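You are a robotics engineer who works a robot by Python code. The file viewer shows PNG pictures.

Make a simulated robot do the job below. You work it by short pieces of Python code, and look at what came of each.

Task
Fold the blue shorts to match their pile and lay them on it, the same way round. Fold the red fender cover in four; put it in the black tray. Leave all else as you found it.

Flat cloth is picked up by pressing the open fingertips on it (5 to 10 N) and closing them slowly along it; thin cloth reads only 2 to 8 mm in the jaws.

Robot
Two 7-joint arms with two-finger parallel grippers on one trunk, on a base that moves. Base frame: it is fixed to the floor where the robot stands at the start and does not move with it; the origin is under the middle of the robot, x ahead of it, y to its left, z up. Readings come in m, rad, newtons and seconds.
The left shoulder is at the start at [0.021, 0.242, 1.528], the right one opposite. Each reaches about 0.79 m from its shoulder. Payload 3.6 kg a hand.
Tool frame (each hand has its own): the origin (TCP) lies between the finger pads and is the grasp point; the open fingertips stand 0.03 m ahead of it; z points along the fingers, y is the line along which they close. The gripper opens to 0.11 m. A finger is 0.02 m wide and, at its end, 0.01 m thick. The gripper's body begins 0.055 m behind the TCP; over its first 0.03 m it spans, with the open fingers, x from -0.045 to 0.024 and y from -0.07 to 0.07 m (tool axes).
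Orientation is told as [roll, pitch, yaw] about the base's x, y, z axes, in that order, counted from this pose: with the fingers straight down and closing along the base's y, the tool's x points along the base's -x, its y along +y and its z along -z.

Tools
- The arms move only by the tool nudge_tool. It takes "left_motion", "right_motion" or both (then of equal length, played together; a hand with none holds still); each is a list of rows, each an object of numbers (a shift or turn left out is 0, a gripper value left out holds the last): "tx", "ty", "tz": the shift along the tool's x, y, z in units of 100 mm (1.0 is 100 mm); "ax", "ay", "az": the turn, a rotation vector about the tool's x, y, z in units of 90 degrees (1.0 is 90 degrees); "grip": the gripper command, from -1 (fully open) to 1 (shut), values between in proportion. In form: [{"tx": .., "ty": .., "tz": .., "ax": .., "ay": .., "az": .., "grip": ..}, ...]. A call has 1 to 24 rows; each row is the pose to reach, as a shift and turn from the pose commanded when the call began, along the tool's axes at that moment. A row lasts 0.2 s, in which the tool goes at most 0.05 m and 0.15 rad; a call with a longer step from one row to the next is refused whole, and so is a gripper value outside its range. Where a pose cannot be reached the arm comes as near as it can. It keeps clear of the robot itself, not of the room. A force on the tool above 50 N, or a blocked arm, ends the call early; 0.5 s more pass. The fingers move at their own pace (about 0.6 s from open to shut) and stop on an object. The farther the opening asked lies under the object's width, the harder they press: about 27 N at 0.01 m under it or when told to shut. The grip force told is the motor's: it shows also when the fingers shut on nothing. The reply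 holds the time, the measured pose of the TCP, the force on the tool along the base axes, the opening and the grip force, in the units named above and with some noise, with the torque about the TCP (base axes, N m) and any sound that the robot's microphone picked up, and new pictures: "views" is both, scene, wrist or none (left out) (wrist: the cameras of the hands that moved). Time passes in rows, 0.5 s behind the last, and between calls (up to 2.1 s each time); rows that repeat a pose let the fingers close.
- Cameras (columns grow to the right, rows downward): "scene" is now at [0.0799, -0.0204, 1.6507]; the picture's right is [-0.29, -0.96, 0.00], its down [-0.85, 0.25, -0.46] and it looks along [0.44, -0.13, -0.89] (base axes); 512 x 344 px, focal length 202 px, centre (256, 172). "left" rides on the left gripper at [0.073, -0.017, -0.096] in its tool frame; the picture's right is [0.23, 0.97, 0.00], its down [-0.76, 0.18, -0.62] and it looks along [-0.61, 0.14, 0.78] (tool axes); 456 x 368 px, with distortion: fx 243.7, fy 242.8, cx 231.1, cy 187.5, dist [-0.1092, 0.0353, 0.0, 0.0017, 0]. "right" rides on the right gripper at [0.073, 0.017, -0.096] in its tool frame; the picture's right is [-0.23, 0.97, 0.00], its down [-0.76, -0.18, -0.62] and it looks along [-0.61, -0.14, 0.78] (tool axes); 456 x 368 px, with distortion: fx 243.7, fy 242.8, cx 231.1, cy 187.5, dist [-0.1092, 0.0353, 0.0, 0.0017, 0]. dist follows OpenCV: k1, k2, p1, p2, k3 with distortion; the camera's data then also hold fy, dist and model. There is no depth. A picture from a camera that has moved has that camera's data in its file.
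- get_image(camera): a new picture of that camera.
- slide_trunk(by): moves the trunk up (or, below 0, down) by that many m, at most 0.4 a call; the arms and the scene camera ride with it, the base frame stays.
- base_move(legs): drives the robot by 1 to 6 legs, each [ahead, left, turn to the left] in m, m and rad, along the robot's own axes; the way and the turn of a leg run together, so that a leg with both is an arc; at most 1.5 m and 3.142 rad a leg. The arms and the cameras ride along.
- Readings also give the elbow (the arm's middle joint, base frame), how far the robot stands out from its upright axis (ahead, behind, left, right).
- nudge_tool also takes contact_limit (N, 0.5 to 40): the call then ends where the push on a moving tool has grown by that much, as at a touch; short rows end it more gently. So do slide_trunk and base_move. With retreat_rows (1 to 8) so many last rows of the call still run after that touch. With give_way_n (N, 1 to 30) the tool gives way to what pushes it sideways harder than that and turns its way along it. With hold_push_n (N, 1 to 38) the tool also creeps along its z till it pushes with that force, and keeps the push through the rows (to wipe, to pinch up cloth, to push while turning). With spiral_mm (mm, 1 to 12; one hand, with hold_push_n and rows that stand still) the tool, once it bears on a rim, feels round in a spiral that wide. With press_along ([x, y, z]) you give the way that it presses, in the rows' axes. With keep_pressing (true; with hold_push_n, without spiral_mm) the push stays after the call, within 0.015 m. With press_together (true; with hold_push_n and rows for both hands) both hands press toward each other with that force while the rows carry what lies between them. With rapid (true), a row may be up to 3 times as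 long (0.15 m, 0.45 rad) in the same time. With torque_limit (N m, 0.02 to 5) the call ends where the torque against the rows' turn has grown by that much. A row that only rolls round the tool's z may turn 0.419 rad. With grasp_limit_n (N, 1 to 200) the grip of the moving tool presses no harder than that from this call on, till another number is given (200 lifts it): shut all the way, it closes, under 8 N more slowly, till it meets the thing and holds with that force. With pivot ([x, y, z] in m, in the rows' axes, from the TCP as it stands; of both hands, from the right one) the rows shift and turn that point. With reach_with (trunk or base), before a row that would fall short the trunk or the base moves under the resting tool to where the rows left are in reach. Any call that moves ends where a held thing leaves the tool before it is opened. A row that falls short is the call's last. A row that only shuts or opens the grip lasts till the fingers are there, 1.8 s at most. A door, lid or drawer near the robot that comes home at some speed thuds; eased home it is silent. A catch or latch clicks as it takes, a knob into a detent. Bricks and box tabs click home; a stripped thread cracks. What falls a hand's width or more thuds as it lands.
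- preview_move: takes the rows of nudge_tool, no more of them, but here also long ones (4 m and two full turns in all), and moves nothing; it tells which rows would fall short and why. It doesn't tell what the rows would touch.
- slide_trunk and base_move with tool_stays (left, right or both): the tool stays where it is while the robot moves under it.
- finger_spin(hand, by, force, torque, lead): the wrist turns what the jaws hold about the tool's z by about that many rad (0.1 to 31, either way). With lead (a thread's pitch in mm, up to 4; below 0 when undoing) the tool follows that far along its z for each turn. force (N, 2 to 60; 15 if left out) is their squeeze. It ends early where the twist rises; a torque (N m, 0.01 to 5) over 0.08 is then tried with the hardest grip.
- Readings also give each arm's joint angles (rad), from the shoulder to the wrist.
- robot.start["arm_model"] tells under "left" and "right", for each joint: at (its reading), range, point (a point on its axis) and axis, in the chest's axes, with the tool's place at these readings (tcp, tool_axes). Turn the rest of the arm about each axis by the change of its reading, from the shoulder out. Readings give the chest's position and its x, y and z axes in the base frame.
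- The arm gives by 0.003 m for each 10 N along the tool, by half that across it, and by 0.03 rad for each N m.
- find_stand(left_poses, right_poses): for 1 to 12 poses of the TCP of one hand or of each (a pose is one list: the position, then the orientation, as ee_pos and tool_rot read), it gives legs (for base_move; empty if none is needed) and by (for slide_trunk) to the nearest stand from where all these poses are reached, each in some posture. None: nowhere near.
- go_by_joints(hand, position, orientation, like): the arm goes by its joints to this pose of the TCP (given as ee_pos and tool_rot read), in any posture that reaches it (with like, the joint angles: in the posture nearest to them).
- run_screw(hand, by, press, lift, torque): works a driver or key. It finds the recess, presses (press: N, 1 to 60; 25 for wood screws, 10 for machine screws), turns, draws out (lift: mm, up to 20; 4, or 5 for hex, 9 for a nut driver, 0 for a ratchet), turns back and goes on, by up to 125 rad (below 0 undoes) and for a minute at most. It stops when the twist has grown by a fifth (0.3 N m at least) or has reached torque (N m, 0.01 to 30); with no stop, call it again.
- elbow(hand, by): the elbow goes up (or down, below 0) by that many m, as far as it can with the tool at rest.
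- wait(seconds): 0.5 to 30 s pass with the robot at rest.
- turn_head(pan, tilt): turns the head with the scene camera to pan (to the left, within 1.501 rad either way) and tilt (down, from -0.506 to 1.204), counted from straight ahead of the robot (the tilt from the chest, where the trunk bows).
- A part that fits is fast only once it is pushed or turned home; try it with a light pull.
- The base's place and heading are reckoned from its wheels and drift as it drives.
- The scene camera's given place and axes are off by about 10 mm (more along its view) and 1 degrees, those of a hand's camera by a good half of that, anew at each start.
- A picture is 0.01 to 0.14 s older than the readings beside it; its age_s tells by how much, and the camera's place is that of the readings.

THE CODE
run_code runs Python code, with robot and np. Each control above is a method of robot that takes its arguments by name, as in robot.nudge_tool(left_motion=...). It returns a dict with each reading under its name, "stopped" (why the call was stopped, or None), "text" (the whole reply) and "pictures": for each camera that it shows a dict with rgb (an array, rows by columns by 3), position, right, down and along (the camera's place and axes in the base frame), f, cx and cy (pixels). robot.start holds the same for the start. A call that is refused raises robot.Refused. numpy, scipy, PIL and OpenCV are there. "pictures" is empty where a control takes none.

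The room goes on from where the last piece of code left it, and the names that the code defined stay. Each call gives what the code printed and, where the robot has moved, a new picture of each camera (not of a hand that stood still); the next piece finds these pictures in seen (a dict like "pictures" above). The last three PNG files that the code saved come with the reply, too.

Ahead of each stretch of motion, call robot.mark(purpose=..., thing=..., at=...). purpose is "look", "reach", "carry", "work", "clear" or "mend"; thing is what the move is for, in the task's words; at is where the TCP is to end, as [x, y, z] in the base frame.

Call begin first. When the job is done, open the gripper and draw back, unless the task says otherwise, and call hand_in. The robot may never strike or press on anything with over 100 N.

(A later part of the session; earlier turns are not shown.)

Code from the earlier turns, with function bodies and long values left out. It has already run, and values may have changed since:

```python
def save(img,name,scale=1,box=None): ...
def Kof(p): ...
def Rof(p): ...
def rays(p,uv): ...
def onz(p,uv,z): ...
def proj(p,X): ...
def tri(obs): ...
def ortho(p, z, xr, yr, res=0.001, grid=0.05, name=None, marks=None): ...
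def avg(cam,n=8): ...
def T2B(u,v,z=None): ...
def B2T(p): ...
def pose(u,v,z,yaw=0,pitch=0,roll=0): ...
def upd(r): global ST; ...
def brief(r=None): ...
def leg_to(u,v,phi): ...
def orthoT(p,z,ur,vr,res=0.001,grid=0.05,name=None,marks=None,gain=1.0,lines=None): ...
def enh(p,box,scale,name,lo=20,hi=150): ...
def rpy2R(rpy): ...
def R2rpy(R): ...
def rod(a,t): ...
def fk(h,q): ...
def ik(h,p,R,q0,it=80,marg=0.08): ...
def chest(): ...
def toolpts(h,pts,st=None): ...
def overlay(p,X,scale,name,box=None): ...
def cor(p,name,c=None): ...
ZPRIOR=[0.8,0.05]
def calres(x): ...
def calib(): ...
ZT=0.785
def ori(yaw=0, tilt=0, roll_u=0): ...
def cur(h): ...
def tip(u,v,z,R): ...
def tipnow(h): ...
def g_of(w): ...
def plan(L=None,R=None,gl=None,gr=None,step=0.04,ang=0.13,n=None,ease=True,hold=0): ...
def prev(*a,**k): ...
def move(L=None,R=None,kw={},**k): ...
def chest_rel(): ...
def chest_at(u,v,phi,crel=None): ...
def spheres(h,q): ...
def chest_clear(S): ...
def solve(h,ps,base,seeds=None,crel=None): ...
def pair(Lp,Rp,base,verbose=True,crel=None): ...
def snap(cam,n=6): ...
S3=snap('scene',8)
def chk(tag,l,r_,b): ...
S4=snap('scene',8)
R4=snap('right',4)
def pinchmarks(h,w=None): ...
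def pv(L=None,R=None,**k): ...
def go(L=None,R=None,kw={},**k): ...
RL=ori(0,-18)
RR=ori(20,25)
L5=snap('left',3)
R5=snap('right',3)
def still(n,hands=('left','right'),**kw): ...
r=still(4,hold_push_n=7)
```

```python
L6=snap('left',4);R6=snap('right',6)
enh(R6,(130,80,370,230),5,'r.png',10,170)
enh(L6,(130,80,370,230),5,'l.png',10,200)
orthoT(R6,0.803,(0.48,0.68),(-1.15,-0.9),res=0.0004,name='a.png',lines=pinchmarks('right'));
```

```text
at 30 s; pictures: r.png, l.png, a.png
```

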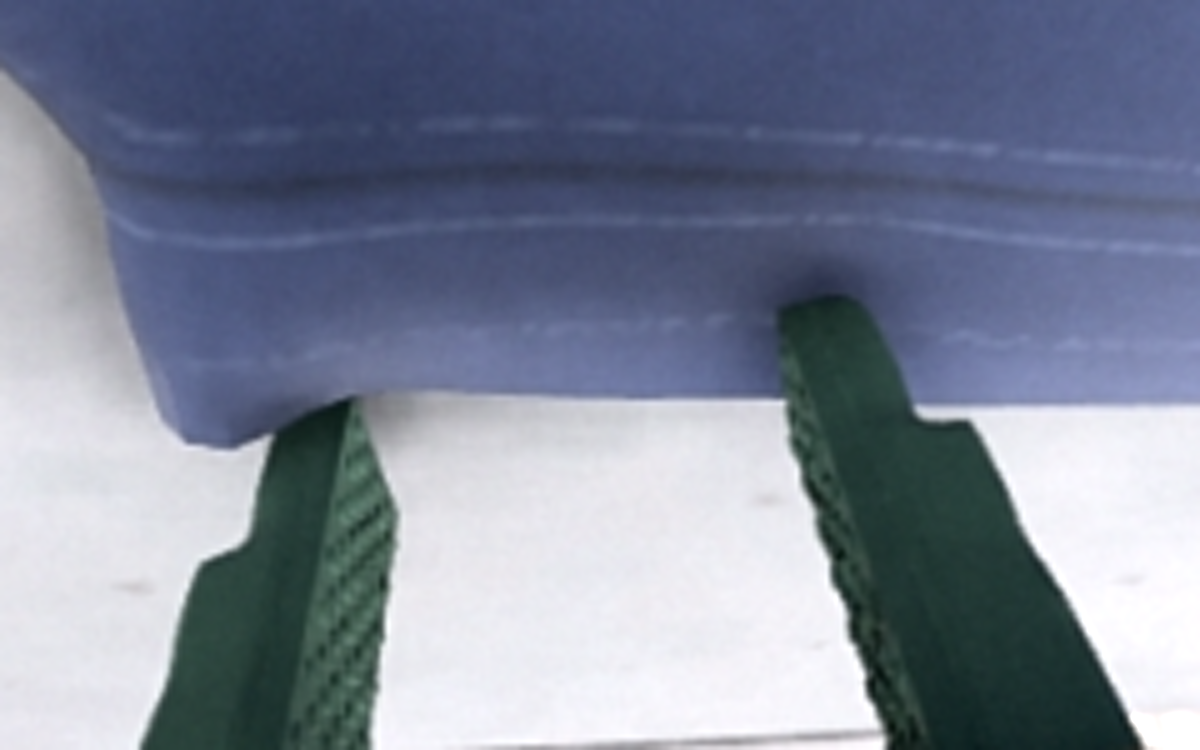

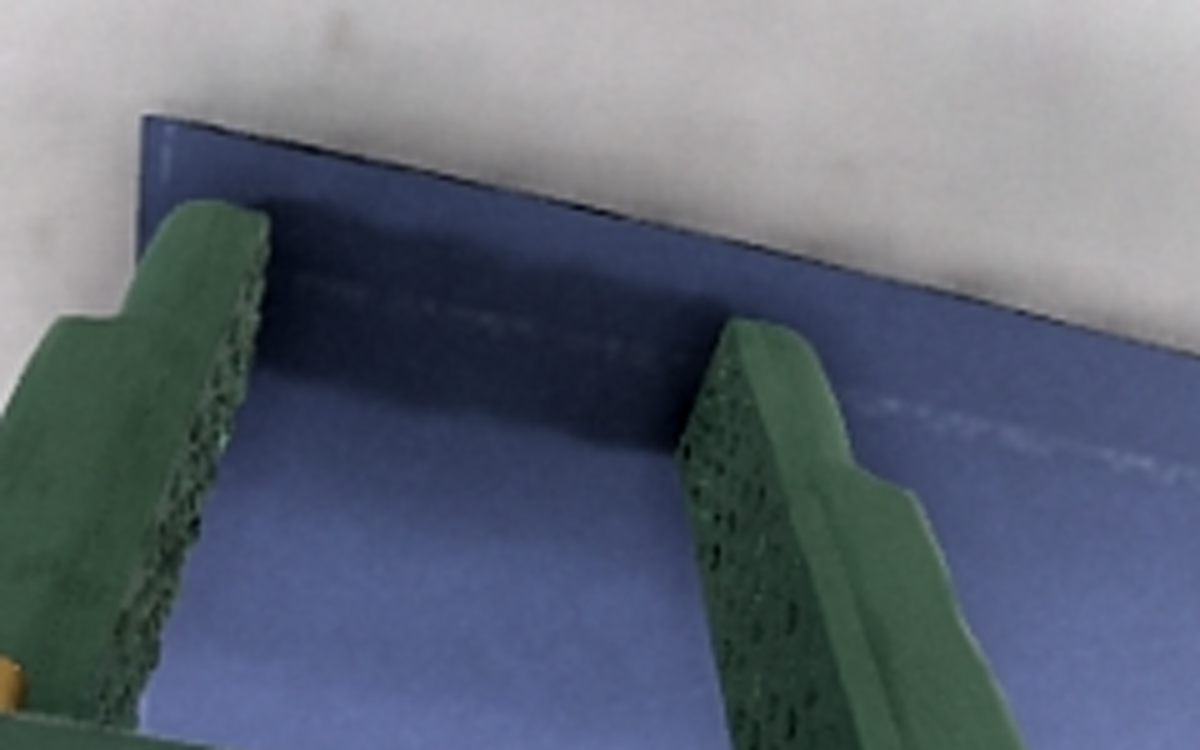

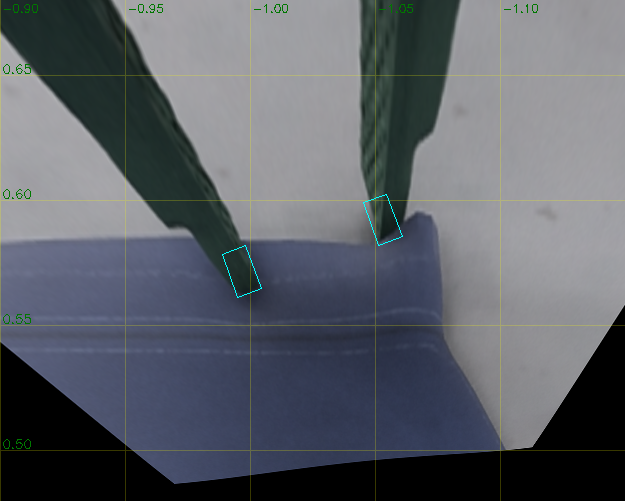

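```python
robot.mark(purpose='mend',thing='blue shorts',at=list(T2B(0.553,-1.03,0.834)))
RR=ori(14,23)
r=go(None,[tip(0.582,-1.025,0.822,ori(19,25)),tip(0.566,-1.028,0.823,RR),tip(0.565,-1.028,0.810,RR)],step=0.015)
r=still(5,hands=('right',),hold_push_n=7); print(tipnow('right'))
R6=snap('right',4); enh(R6,(130,80,370,230),5,'r.png',10,170)
```

```text
stopped: None | t 31.7 base [0.517, -1.1493, 0.75] T [-0.1648 -1.2364]
left T [ 0.1267 -1.1523] z 0.8339 rot [-0.004, 0.318, 0.227] F [0.6, 0.9, 8.1] w 0.0504 gf 0.2 elb [ 0.079  -0.8832] 1.0291
right T [ 0.5536 -1.0309] z 0.8353 rot [-0.009, -0.403, 0.473] F [0.7, 1.1, 1.6] w 0.0504 gf 0.0 elb [ 0.3159 -1.284 ] 1.033
["right joints allow a turn about the tool's z of: [1.745, -4.189]"]
stopped: None | t 33.0 base [0.517, -1.1493, 0.75] T [-0.1648 -1.2364]
left T [ 0.1264 -1.1524] z 0.8339 rot [-0.004, 0.316, 0.227] F [1.6, 1.0, 7.8] w 0.0504 gf 0.2 elb [ 0.0794 -0.8831] 1.028
right T [ 0.5548 -1.0304] z 0.8348 rot [-0.002, -0.403, 0.471] F [-0.9, -0.5, 6.4] w 0.0501 gf 0.0 elb [ 0.3161 -1.2829] 1.0329
[ 0.5662 -1.0277  0.8072]
at 33 s; pictures: scene, right, r.png
```

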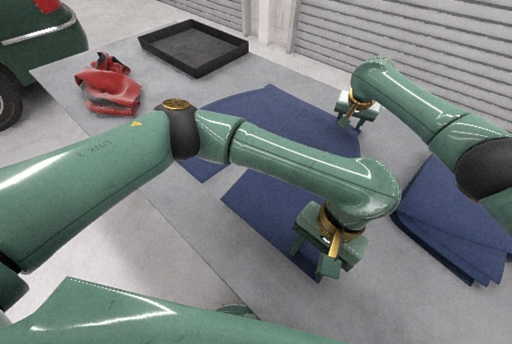

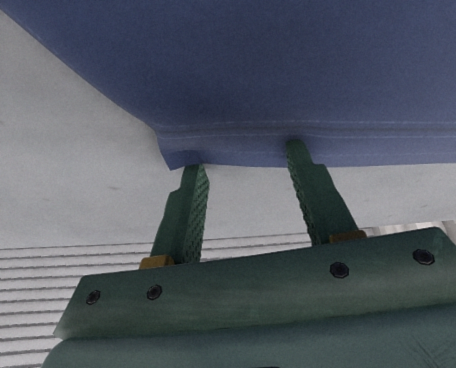

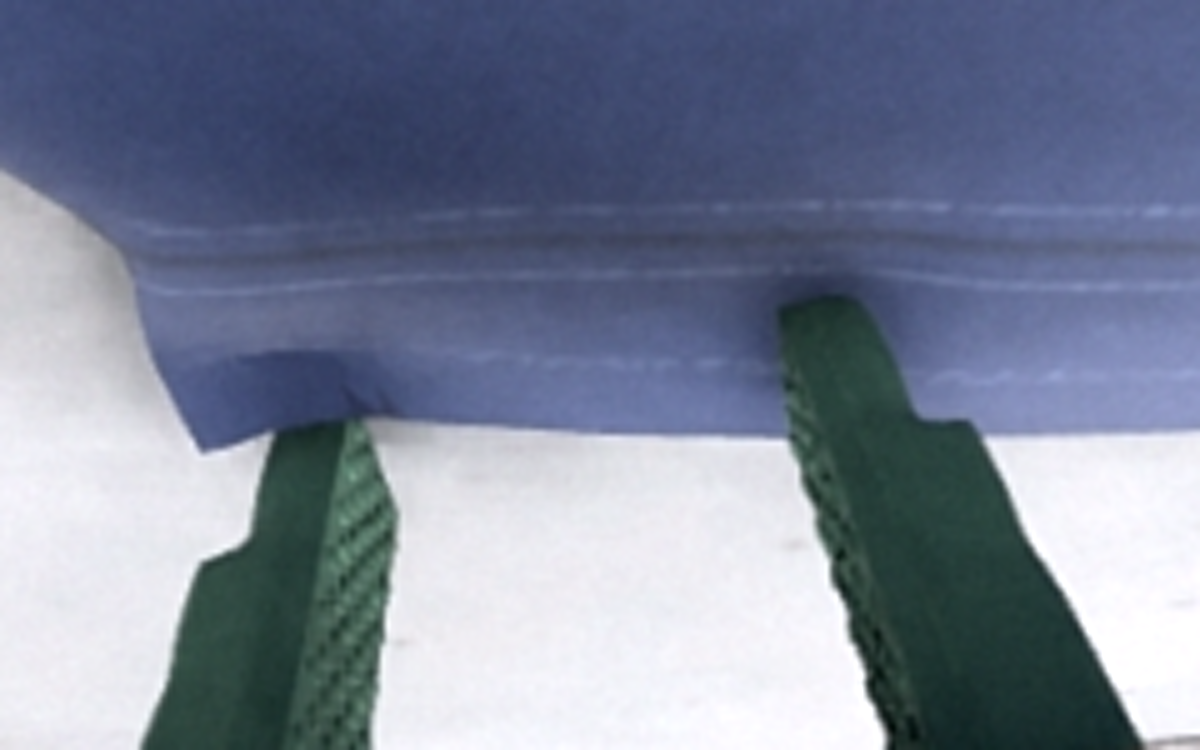

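```python
def pinch(hands=('left','right'),w0=0.05,push=7,dw=0.004,extra={}):
    ws=list(np.arange(w0-dw,0.0125,-dw))
    rows=[{'grip':g_of(w)} for w in ws]+[{'grip':1.0}]*4
    r=upd(robot.nudge_tool(**{h+'_motion':[dict(x) for x in rows] for h in hands},hold_push_n=push,**extra)); brief(r); return r
robot.mark(purpose='work',thing='blue shorts',at=list(T2B(0.553,-1.03,0.834)))
r=pinch()
L6=snap('left',3);R6=snap('right',3)
enh(R6,(130,60,370,230),5,'r.png',10,170)
enh(L6,(130,60,370,230),5,'l.png',10,200)
```

```text
stopped: None | t 43.4 base [0.517, -1.1493, 0.75] T [-0.1648 -1.2364]
left T [ 0.126  -1.1519] z 0.8339 rot [0.0, 0.312, 0.229] F [-0.5, 1.1, 7.4] w 0.006 gf 16.2 elb [ 0.0805 -0.8824] 1.0311
right T [ 0.5543 -1.0292] z 0.8343 rot [0.003, -0.401, 0.469] F [-2.0, 0.2, 6.6] w 0.0048 gf 3.1 elb [ 0.315 -1.283] 1.0318
at 43 s; pictures: scene, right, left, r.png, l.png
```

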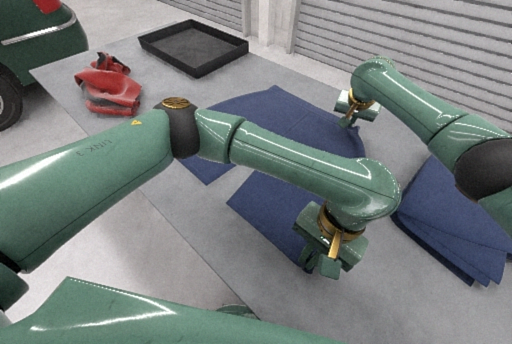

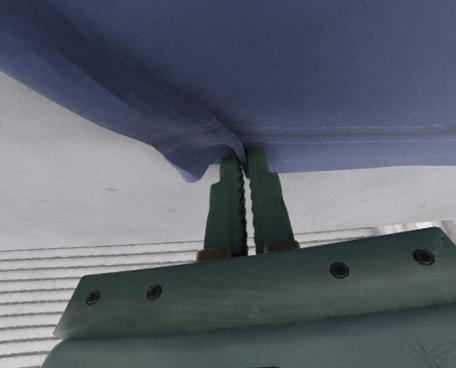

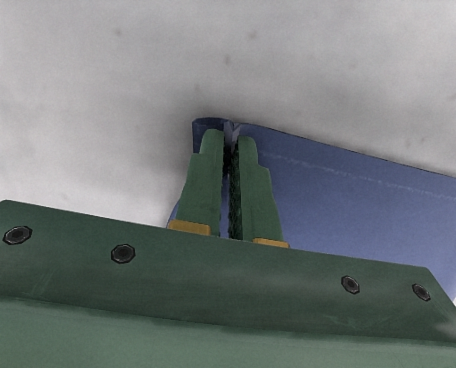

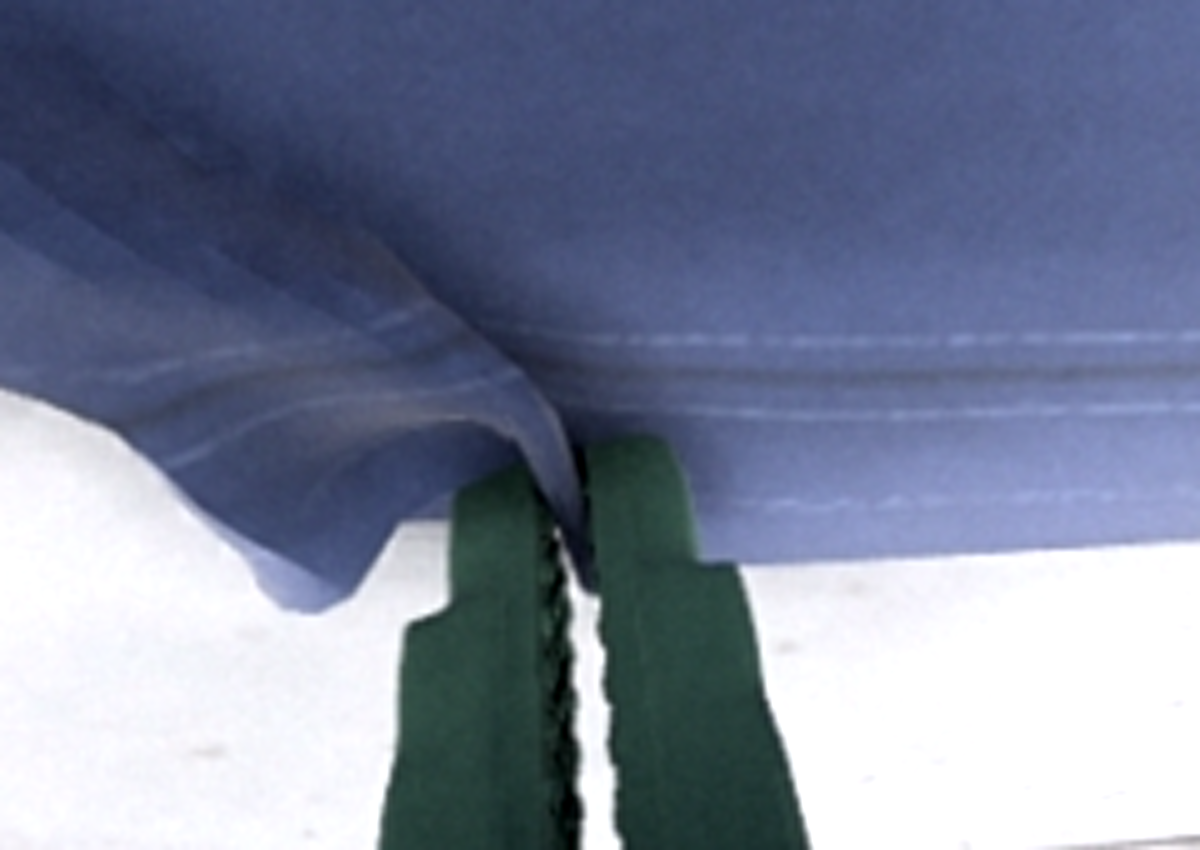

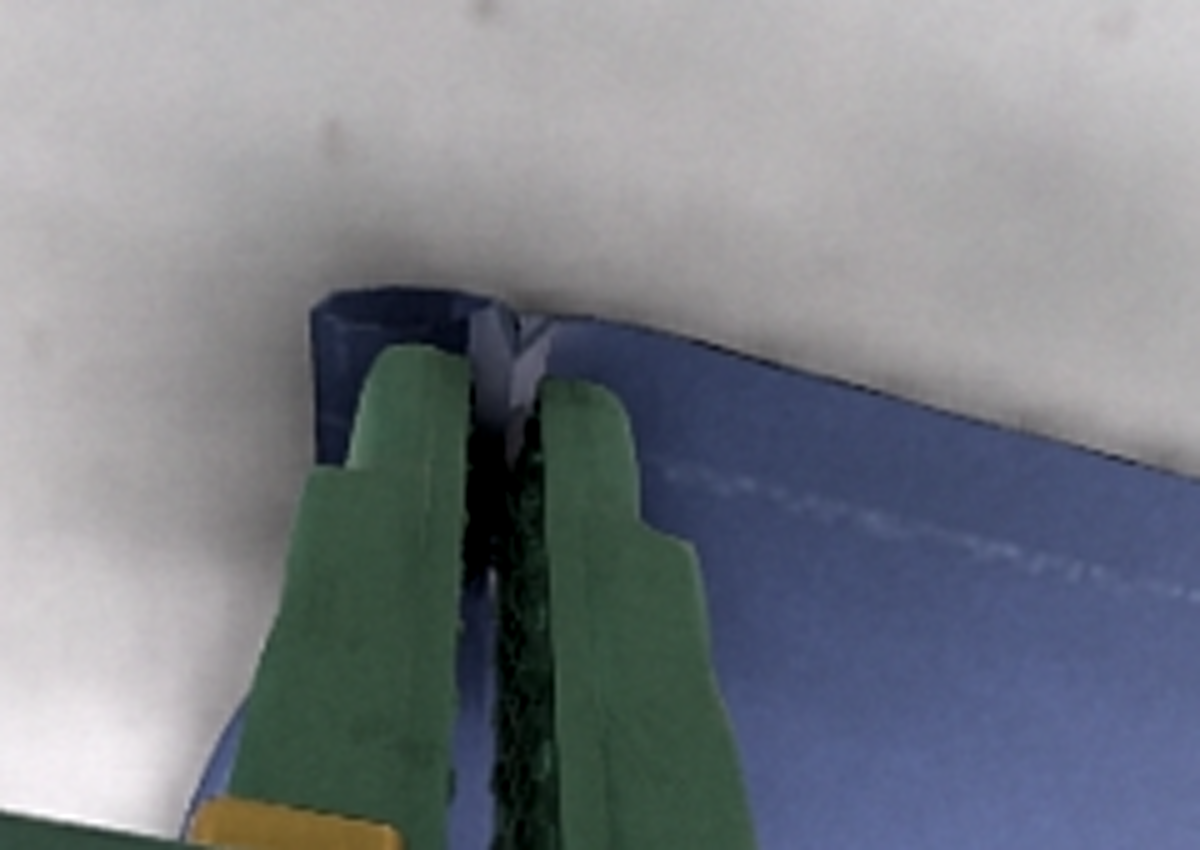

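```python
r=robot.get_image(camera='scene'); print({k:r[k] for k in r if 'gripper' in k})
# refit with the touched height and the new fingertip sightings
ZPRIOR[:]=[0.797,0.002]
overlay(S3,np.r_[[T2B(0.1101,-1.2897,0.9706)]],3,'tmp.png')
ZT=calib()
S7=snap('scene',6)
orthoT(S7,ZT+0.005,(-0.1,0.8),(-1.45,-0.45),res=0.001,name='a.png');
orthoT(cor(S4,'scene'),ZT+0.005,(-0.1,0.8),(-1.45,-0.45),res=0.001,name='b.png');
orthoT(cor(R4,'right'),ZT+0.005,(0.35,0.75),(-1.3,-0.6),res=0.0007,name='r.png');
```

```text
{}
{'scene': array([-0.0031,  0.0032, -0.0058, -0.0098,  0.0054,  0.0057]), 'left': array([ 0.0017,  0.002 ,  0.0074, -0.0078, -0.0009, -0.0079]), 'right': array([-0.009 , -0.0044, -0.0043,  0.0036, -0.0005, -0.002 ])} 0.7944537523304976 sd z 0.0017690338910399813
[-0.3  0.4 -0.6 -0.7  0.4  0.4  0.3  0.4  1.5 -0.9 -0.1 -0.9 -1.8 -0.9
 -0.9  0.4 -0.1 -0.2 -1.3  0.3 -0.5  0.6  1.3  0.2 -1.1 -0.8  0.3 -0.2
 -0.9  0.4  0.6 -0.2 -0.4 -0.5  0.9 -1.2  0.9  1.   0.7  0.5  0.5 -0.5
 -0.5 -0.4  0.2  0.4 -0.2  0.4  0.  -0.4 -0.  -0.8  1.2  0.8 -1.2 -0.2
 -0.5 -0.1  0.3  0.5  0.   0.  -0.8 -1.3  0.2 -0.   0.9  0.8  0.3 -0. ]
at 43 s; pictures: a.png, b.png, r.png
```

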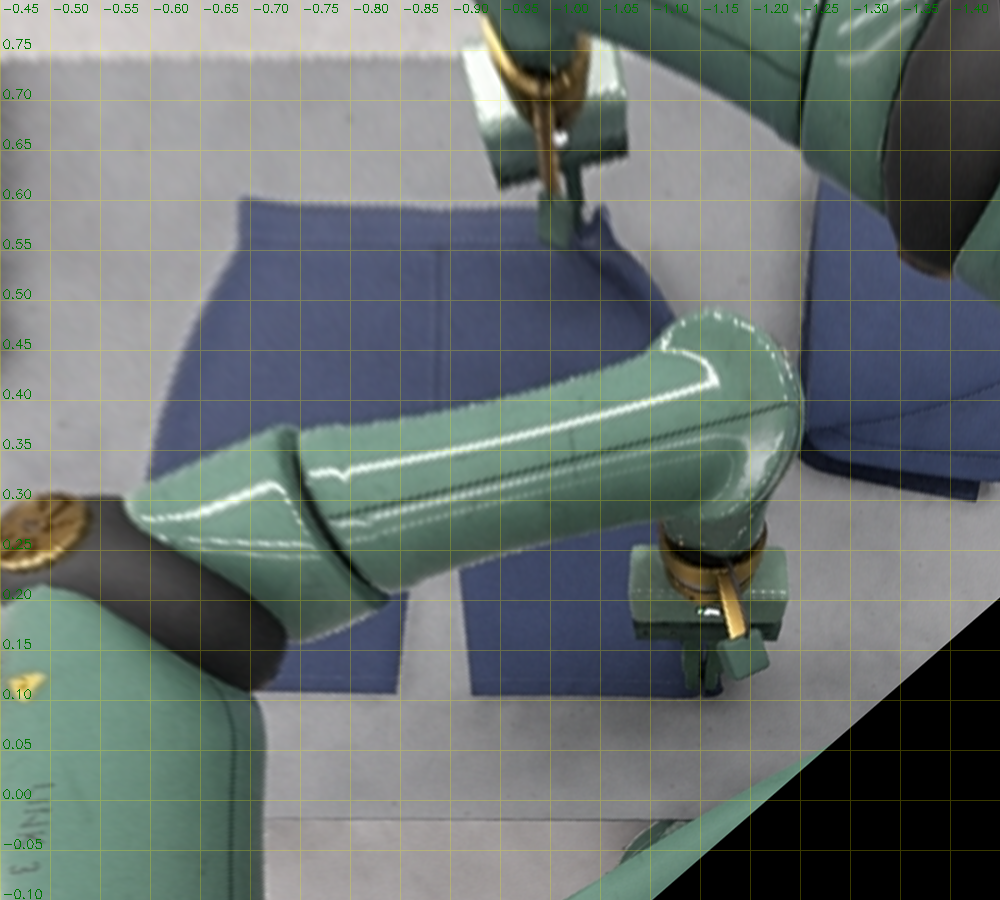

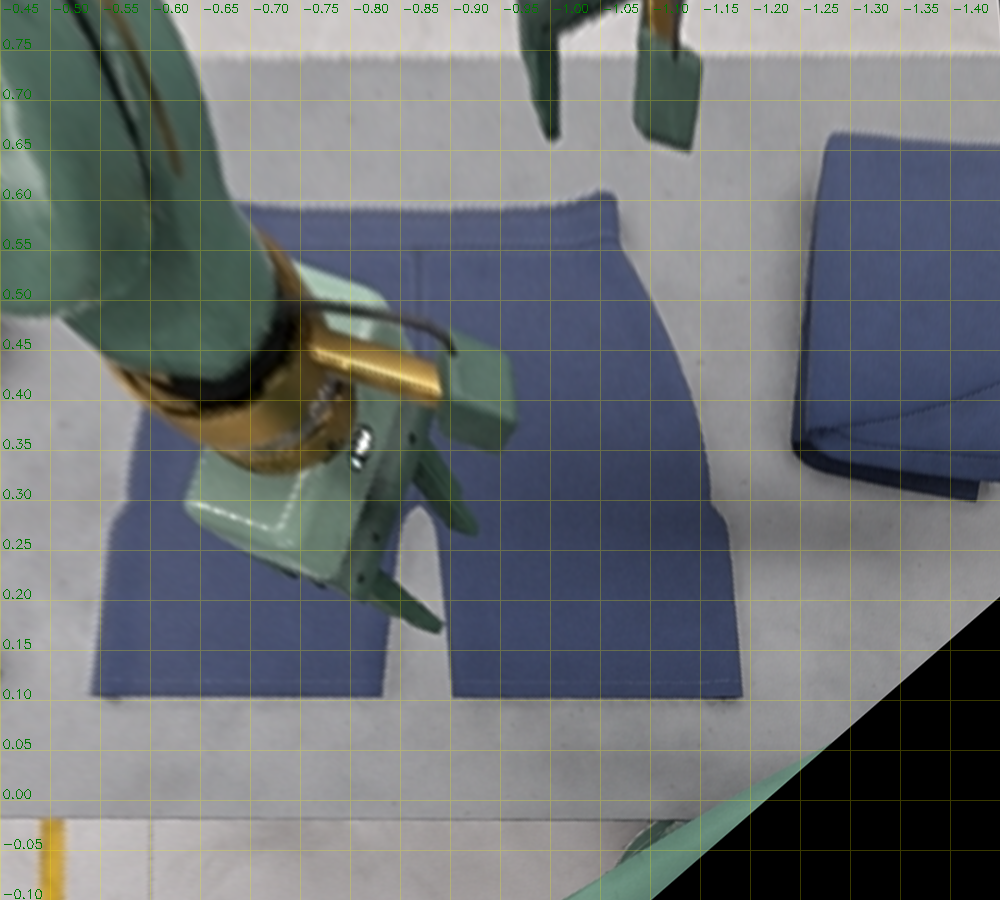

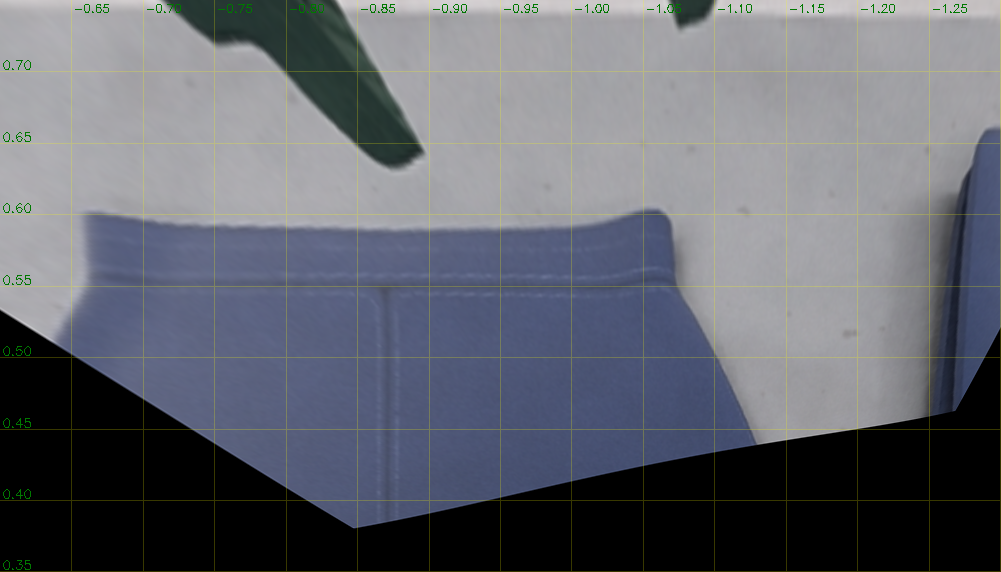

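```python
ZC=0.803
L1w=[tip(0.120,-1.135,ZC+0.025,ori(0,-18,0)),tip(0.124,-1.05,ZC+0.10,ori(0,-16,-10)),tip(0.128,-0.93,ZC+0.17,ori(0,-14,-25))]
R1w=[tip(0.566,-1.02,ZC+0.02,ori(14,24,0)),tip(0.564,-0.995,ZC+0.05,ori(14,27,0)),tip(0.562,-0.962,ZC+0.08,ori(14,31,0))]
print(pv(L1w,R1w,step=0.03))
d=0.22
print(pv(L1w+[tip(0.128,-0.93-d,ZC+0.17,ori(0,-14,-25))],R1w+[tip(0.562,-0.962-d,ZC+0.08,ori(14,31,0))],step=0.048))
D=0.37
print(pv([tip(0.12,-1.1,ZC+0.1,ori(0,-10,-25)),tip(0.12,-0.636-D,ZC+0.02,ori(0,-5,-45))],[tip(0.562,-1.1,ZC+0.08,ori(14,31,-10)),tip(0.566,-0.755-D,ZC+0.02,ori(14,28,-42))],step=0.048))
```

```text
every row is in reach
every row is in reach
every row is in reach
at 43 s; pictures: scene
```

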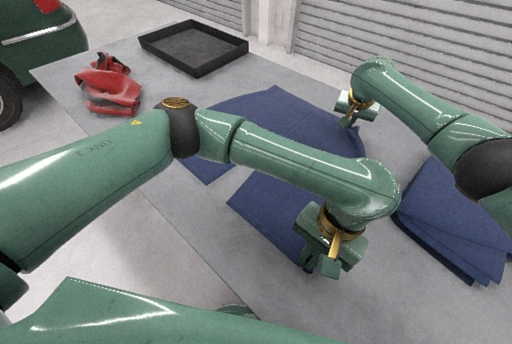

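```python
robot.mark(purpose='work',thing='blue shorts (fold lengthwise)',at=list(T2B(0.12,-0.636,0.845)))
r=go(L1w,R1w,step=0.03)
S8=snap('scene',3); save(S8['rgb'],'a.png',2.5)
```

```text
stopped: None | t 46.5 base [0.517, -1.1493, 0.75] T [-0.1648 -1.2364]
left T [ 0.1365 -0.918 ] z 0.9964 rot [-0.452, 0.225, 0.119] F [0.4, -0.1, -0.8] w 0.0036 gf 26.7 elb [-0.0619 -0.7005] 1.096
right T [ 0.5483 -0.9663] z 0.9042 rot [-0.005, -0.537, 0.469] F [-0.1, 0.5, -1.5] w 0.0027 gf 26.8 elb [ 0.3006 -1.2351] 1.067
["left joints allow a turn about the tool's z of: [4.712, -2.094]", "right joints allow a turn about the tool's z of: [1.745, -4.363]"]
at 47 s; pictures: scene, right, left, a.png
```

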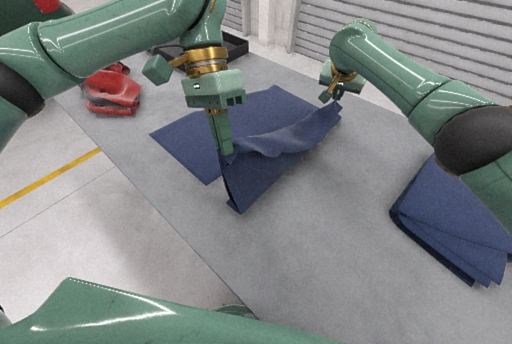

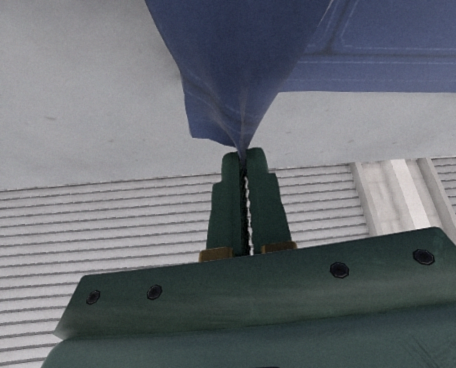

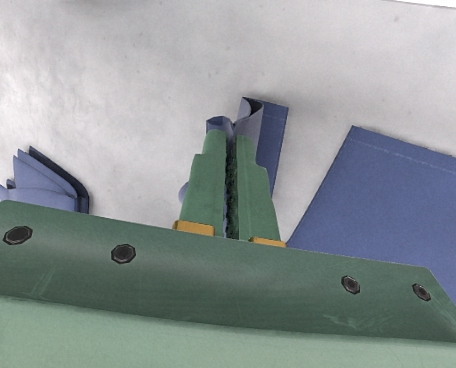

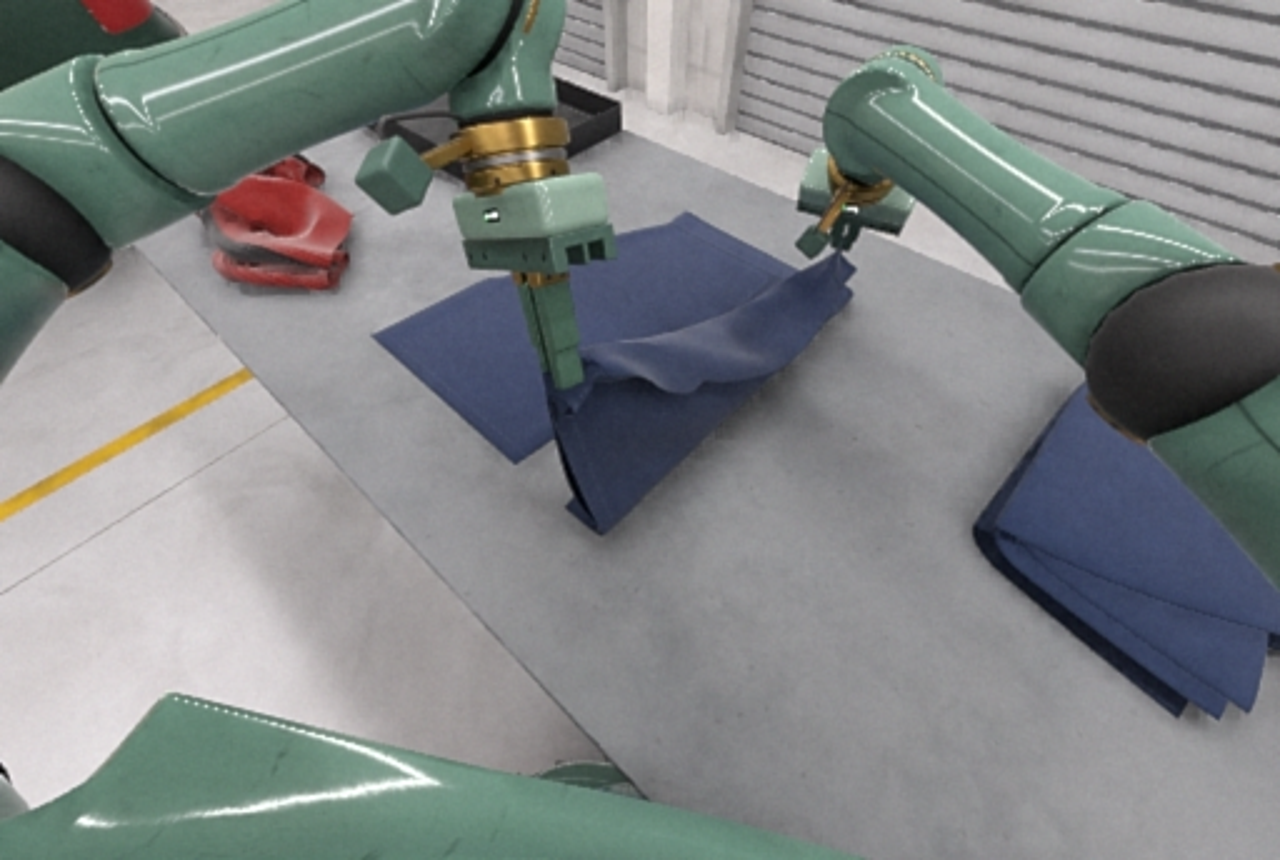

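```python
r=upd(robot.base_move(legs=[leg_to(-0.165,-1.236+0.145,np.radians(30))])); brief(r)
S9=cor(r['pictures']['scene'],'scene'); save(S9['rgb'],'a.png',2.5)
if not r['stopped']:
    r=upd(robot.base_move(legs=[leg_to(-0.165,-1.236+0.37,np.radians(30))],tool_stays='both')); brief(r)
    print([l for l in r['text'].split('\n') if 'reach' in l or 'short' in l])
S9=snap('scene',4); save(S9['rgb'],'b.png',2.5)
print(tipnow('left'),tipnow('right'))
```

```text
stopped: None | t 49.4 base [0.4821, -1.0049, 0.752] T [-0.1662 -1.0879]
left T [ 0.135  -0.7704] z 0.9963 rot [-0.452, 0.225, 0.121] F [0.5, 0.2, -0.8] w 0.0036 gf 27.5 elb [-0.0626 -0.5526] 1.0959
right T [ 0.548  -0.8181] z 0.9038 rot [-0.007, -0.537, 0.471] F [0.0, 0.4, -1.4] w 0.0027 gf 27.1 elb [ 0.2998 -1.0871] 1.0671
stopped: None | t 55.5 base [0.4419, -0.784, 0.742] T [-0.1554 -0.8636]
left T [ 0.1391 -0.7715] z 0.9967 rot [-0.454, 0.229, 0.114] F [0.6, 0.3, -1.0] w 0.0036 gf 27.3 elb [ 0.0657 -0.4416] 1.09
right T [ 0.5512 -0.8219] z 0.9036 rot [-0.007, -0.539, 0.466] F [-0.4, 0.7, -1.3] w 0.0027 gf 26.7 elb [ 0.3347 -1.1055] 1.039
[]
[ 0.1316 -0.7839  0.9704] [ 0.5662 -0.8185  0.8779]
at 56 s; pictures: scene, right, left, a.png, b.png
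```

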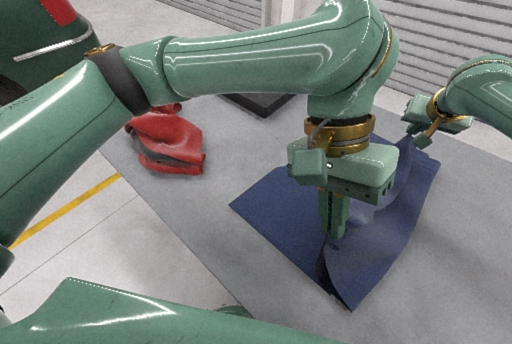

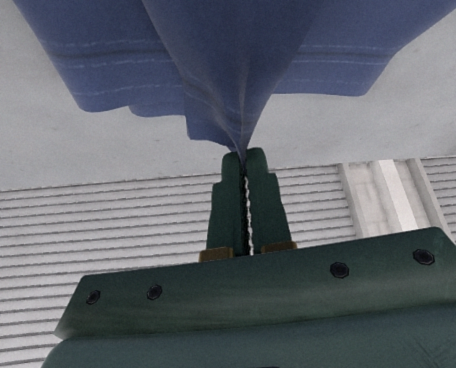

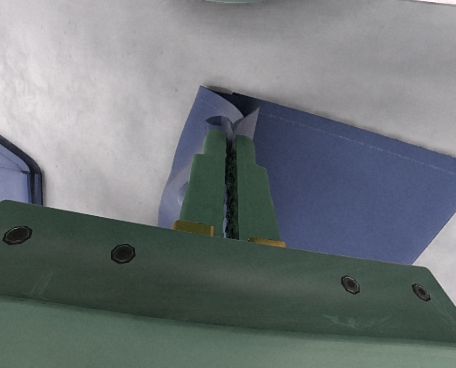

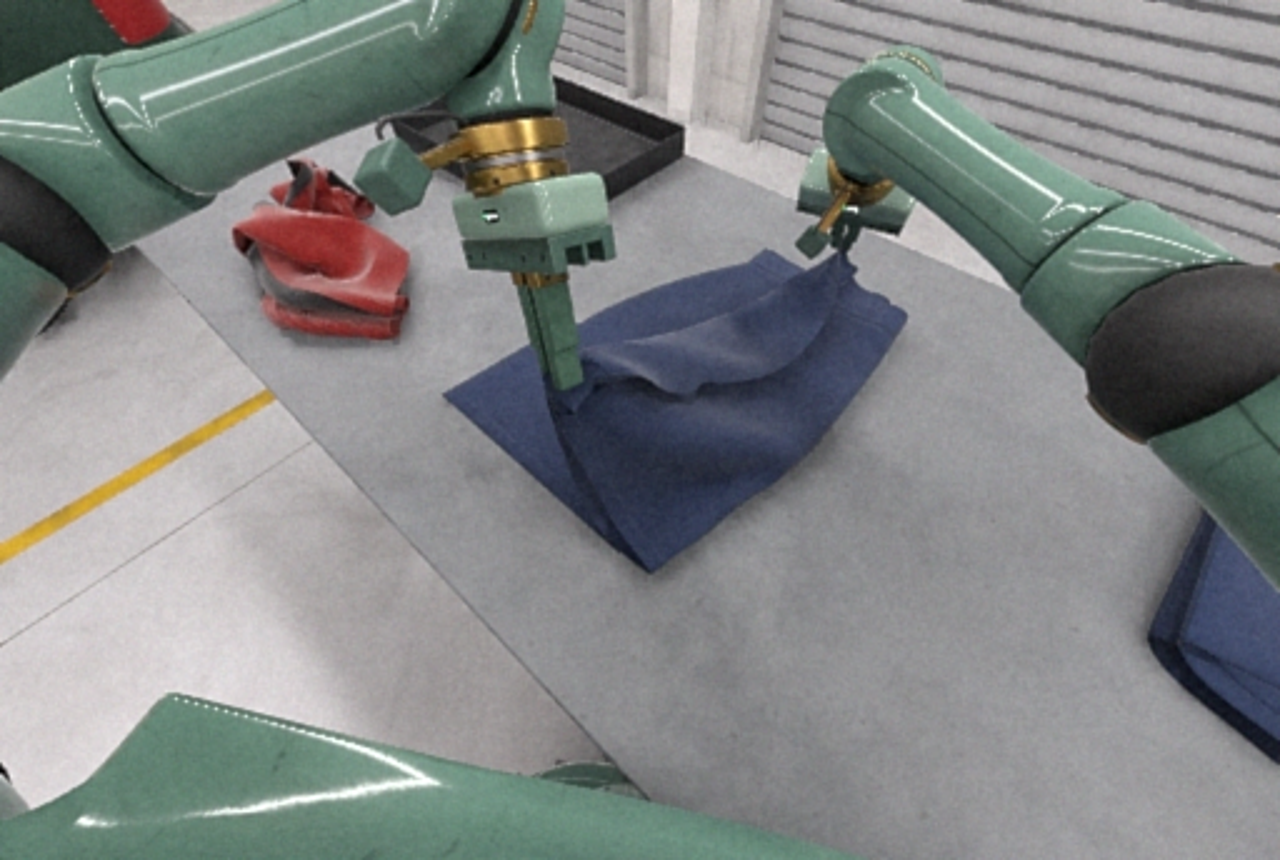

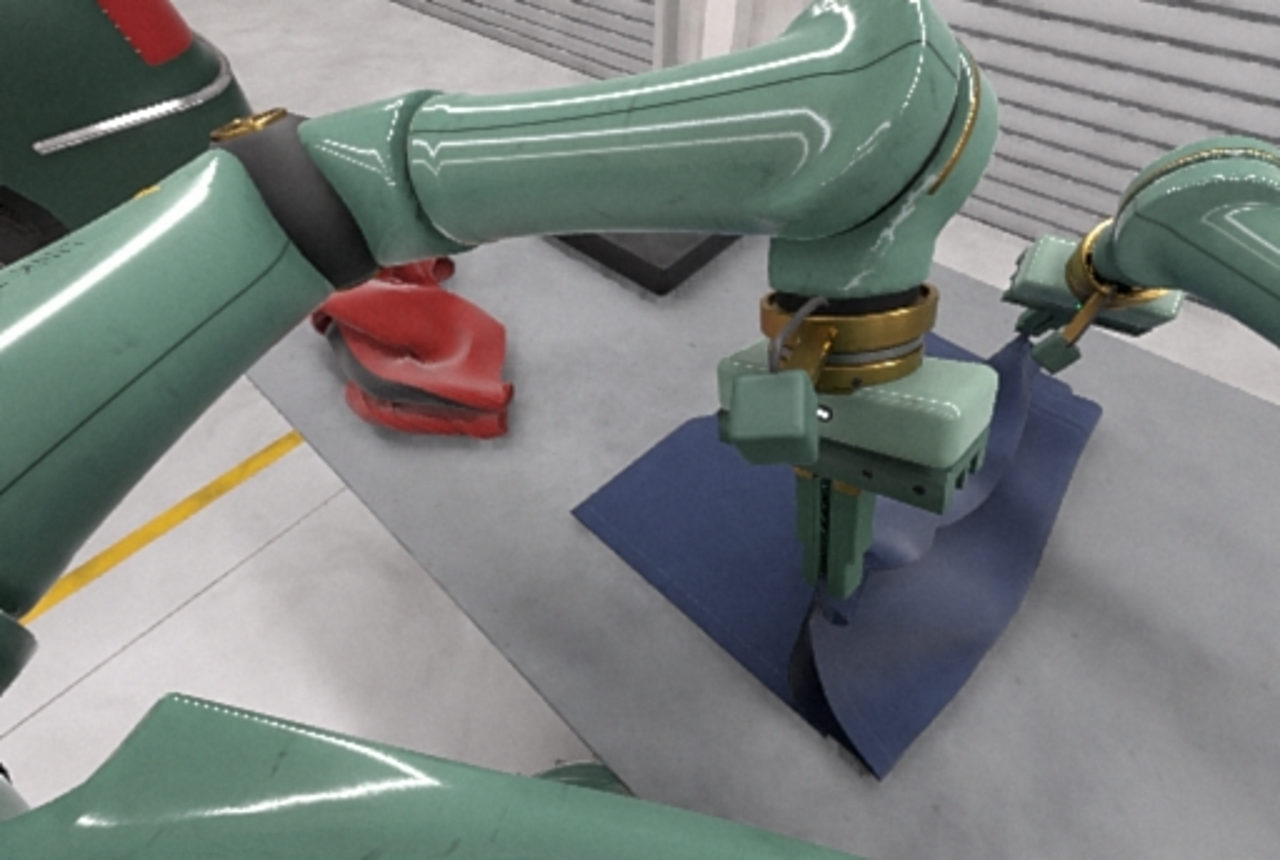

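```python
R9=snap('right',4);L9=snap('left',4)
orthoT(S9,ZT+0.005,(-0.1,0.8),(-1.15,-0.35),res=0.001,name='a.png');
orthoT(R9,ZT+0.008,(0.45,0.7),(-1.0,-0.6),res=0.0005,name='r.png');
orthoT(L9,ZT+0.005,(-0.05,0.35),(-1.05,-0.5),res=0.0006,name='l.png');
```

```text
at 56 s; pictures: a.png, r.png, l.png
```

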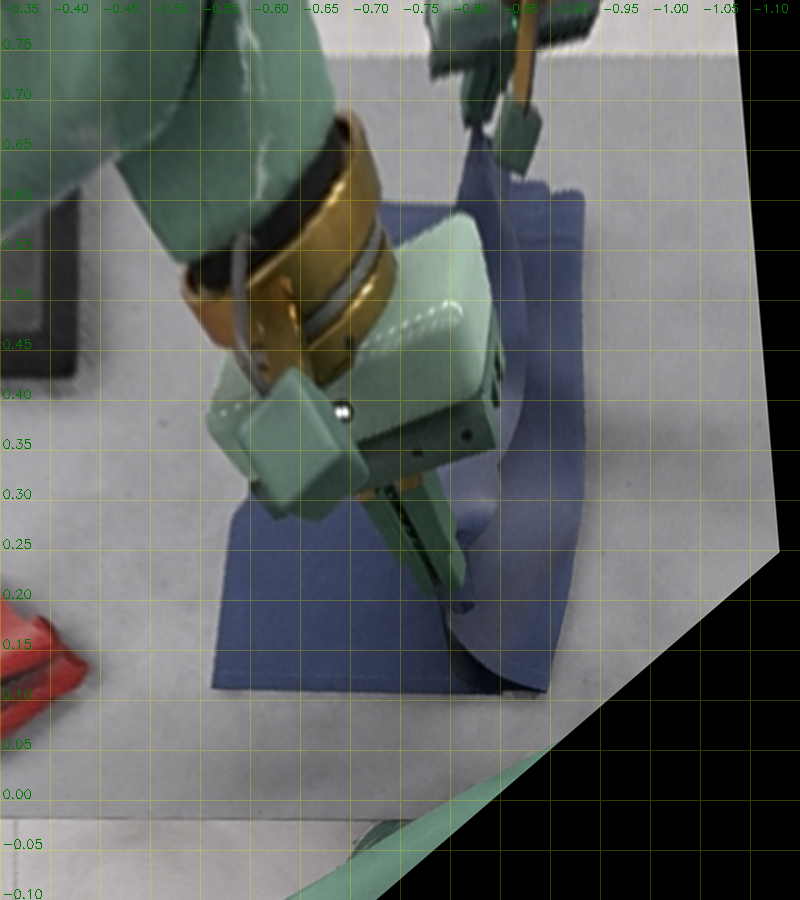

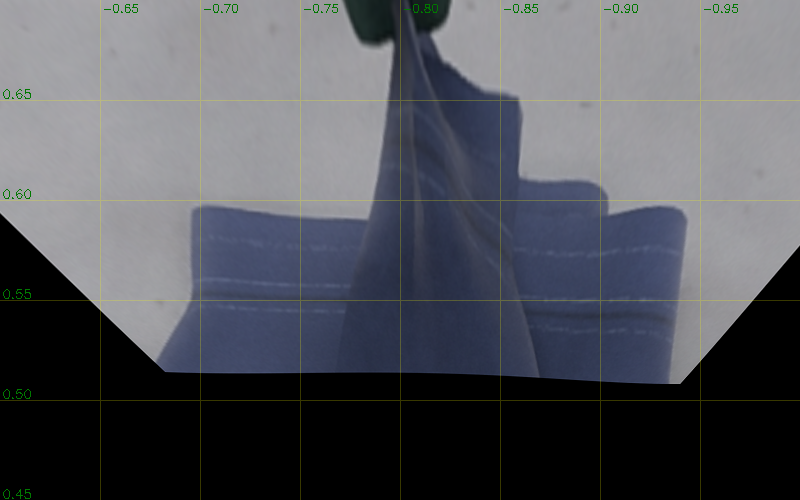

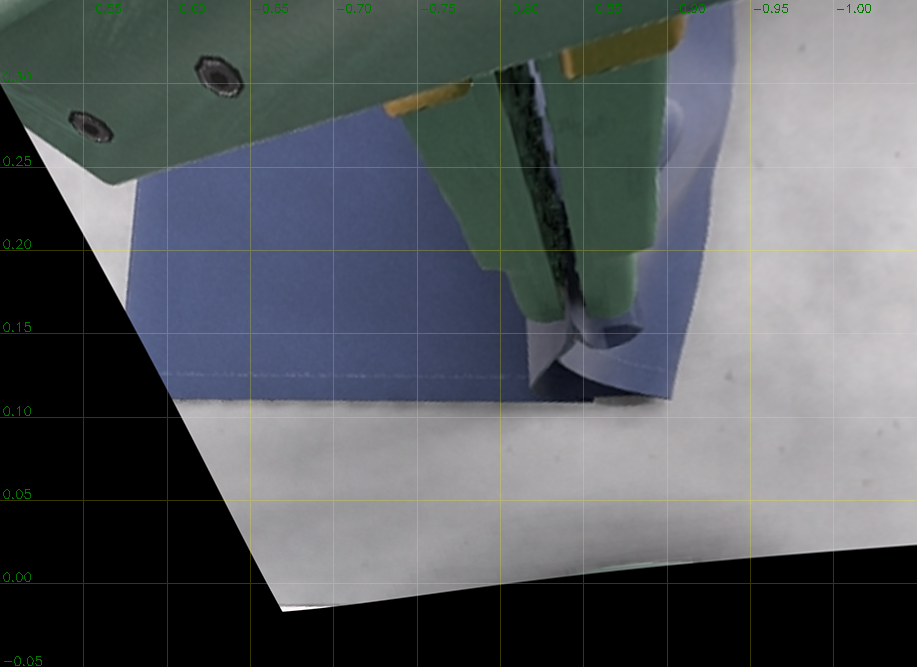

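```python
L2w=[tip(0.130,-0.70,ZC+0.11,ori(0,-10,-38)),tip(0.128,-0.632,ZC+0.035,ori(0,-5,-50))]
R2w=[tip(0.567,-0.785,ZC+0.06,ori(12,28,-25)),tip(0.568,-0.755,ZC+0.035,ori(10,25,-48))]
r=go(L2w,R2w,step=0.04)
S10=snap('scene',4);R10=snap('right',3);L10=snap('left',3)
save(S10['rgb'],'b.png',2.5)
orthoT(S10,ZT+0.012,(-0.05,0.75),(-1.15,-0.35),res=0.001,name='a.png');
```

```text
NOT MOVED: right hand would fall short: row 8 (row 8: the arm is stretched; short by 0.007 m and 0.052 rad; the last pose is in reach with the trunk moved by -0.1 m; with reach_with the robot looks for a place from which the rows are in reach)
at 56 s; pictures: scene, b.png, a.png
```

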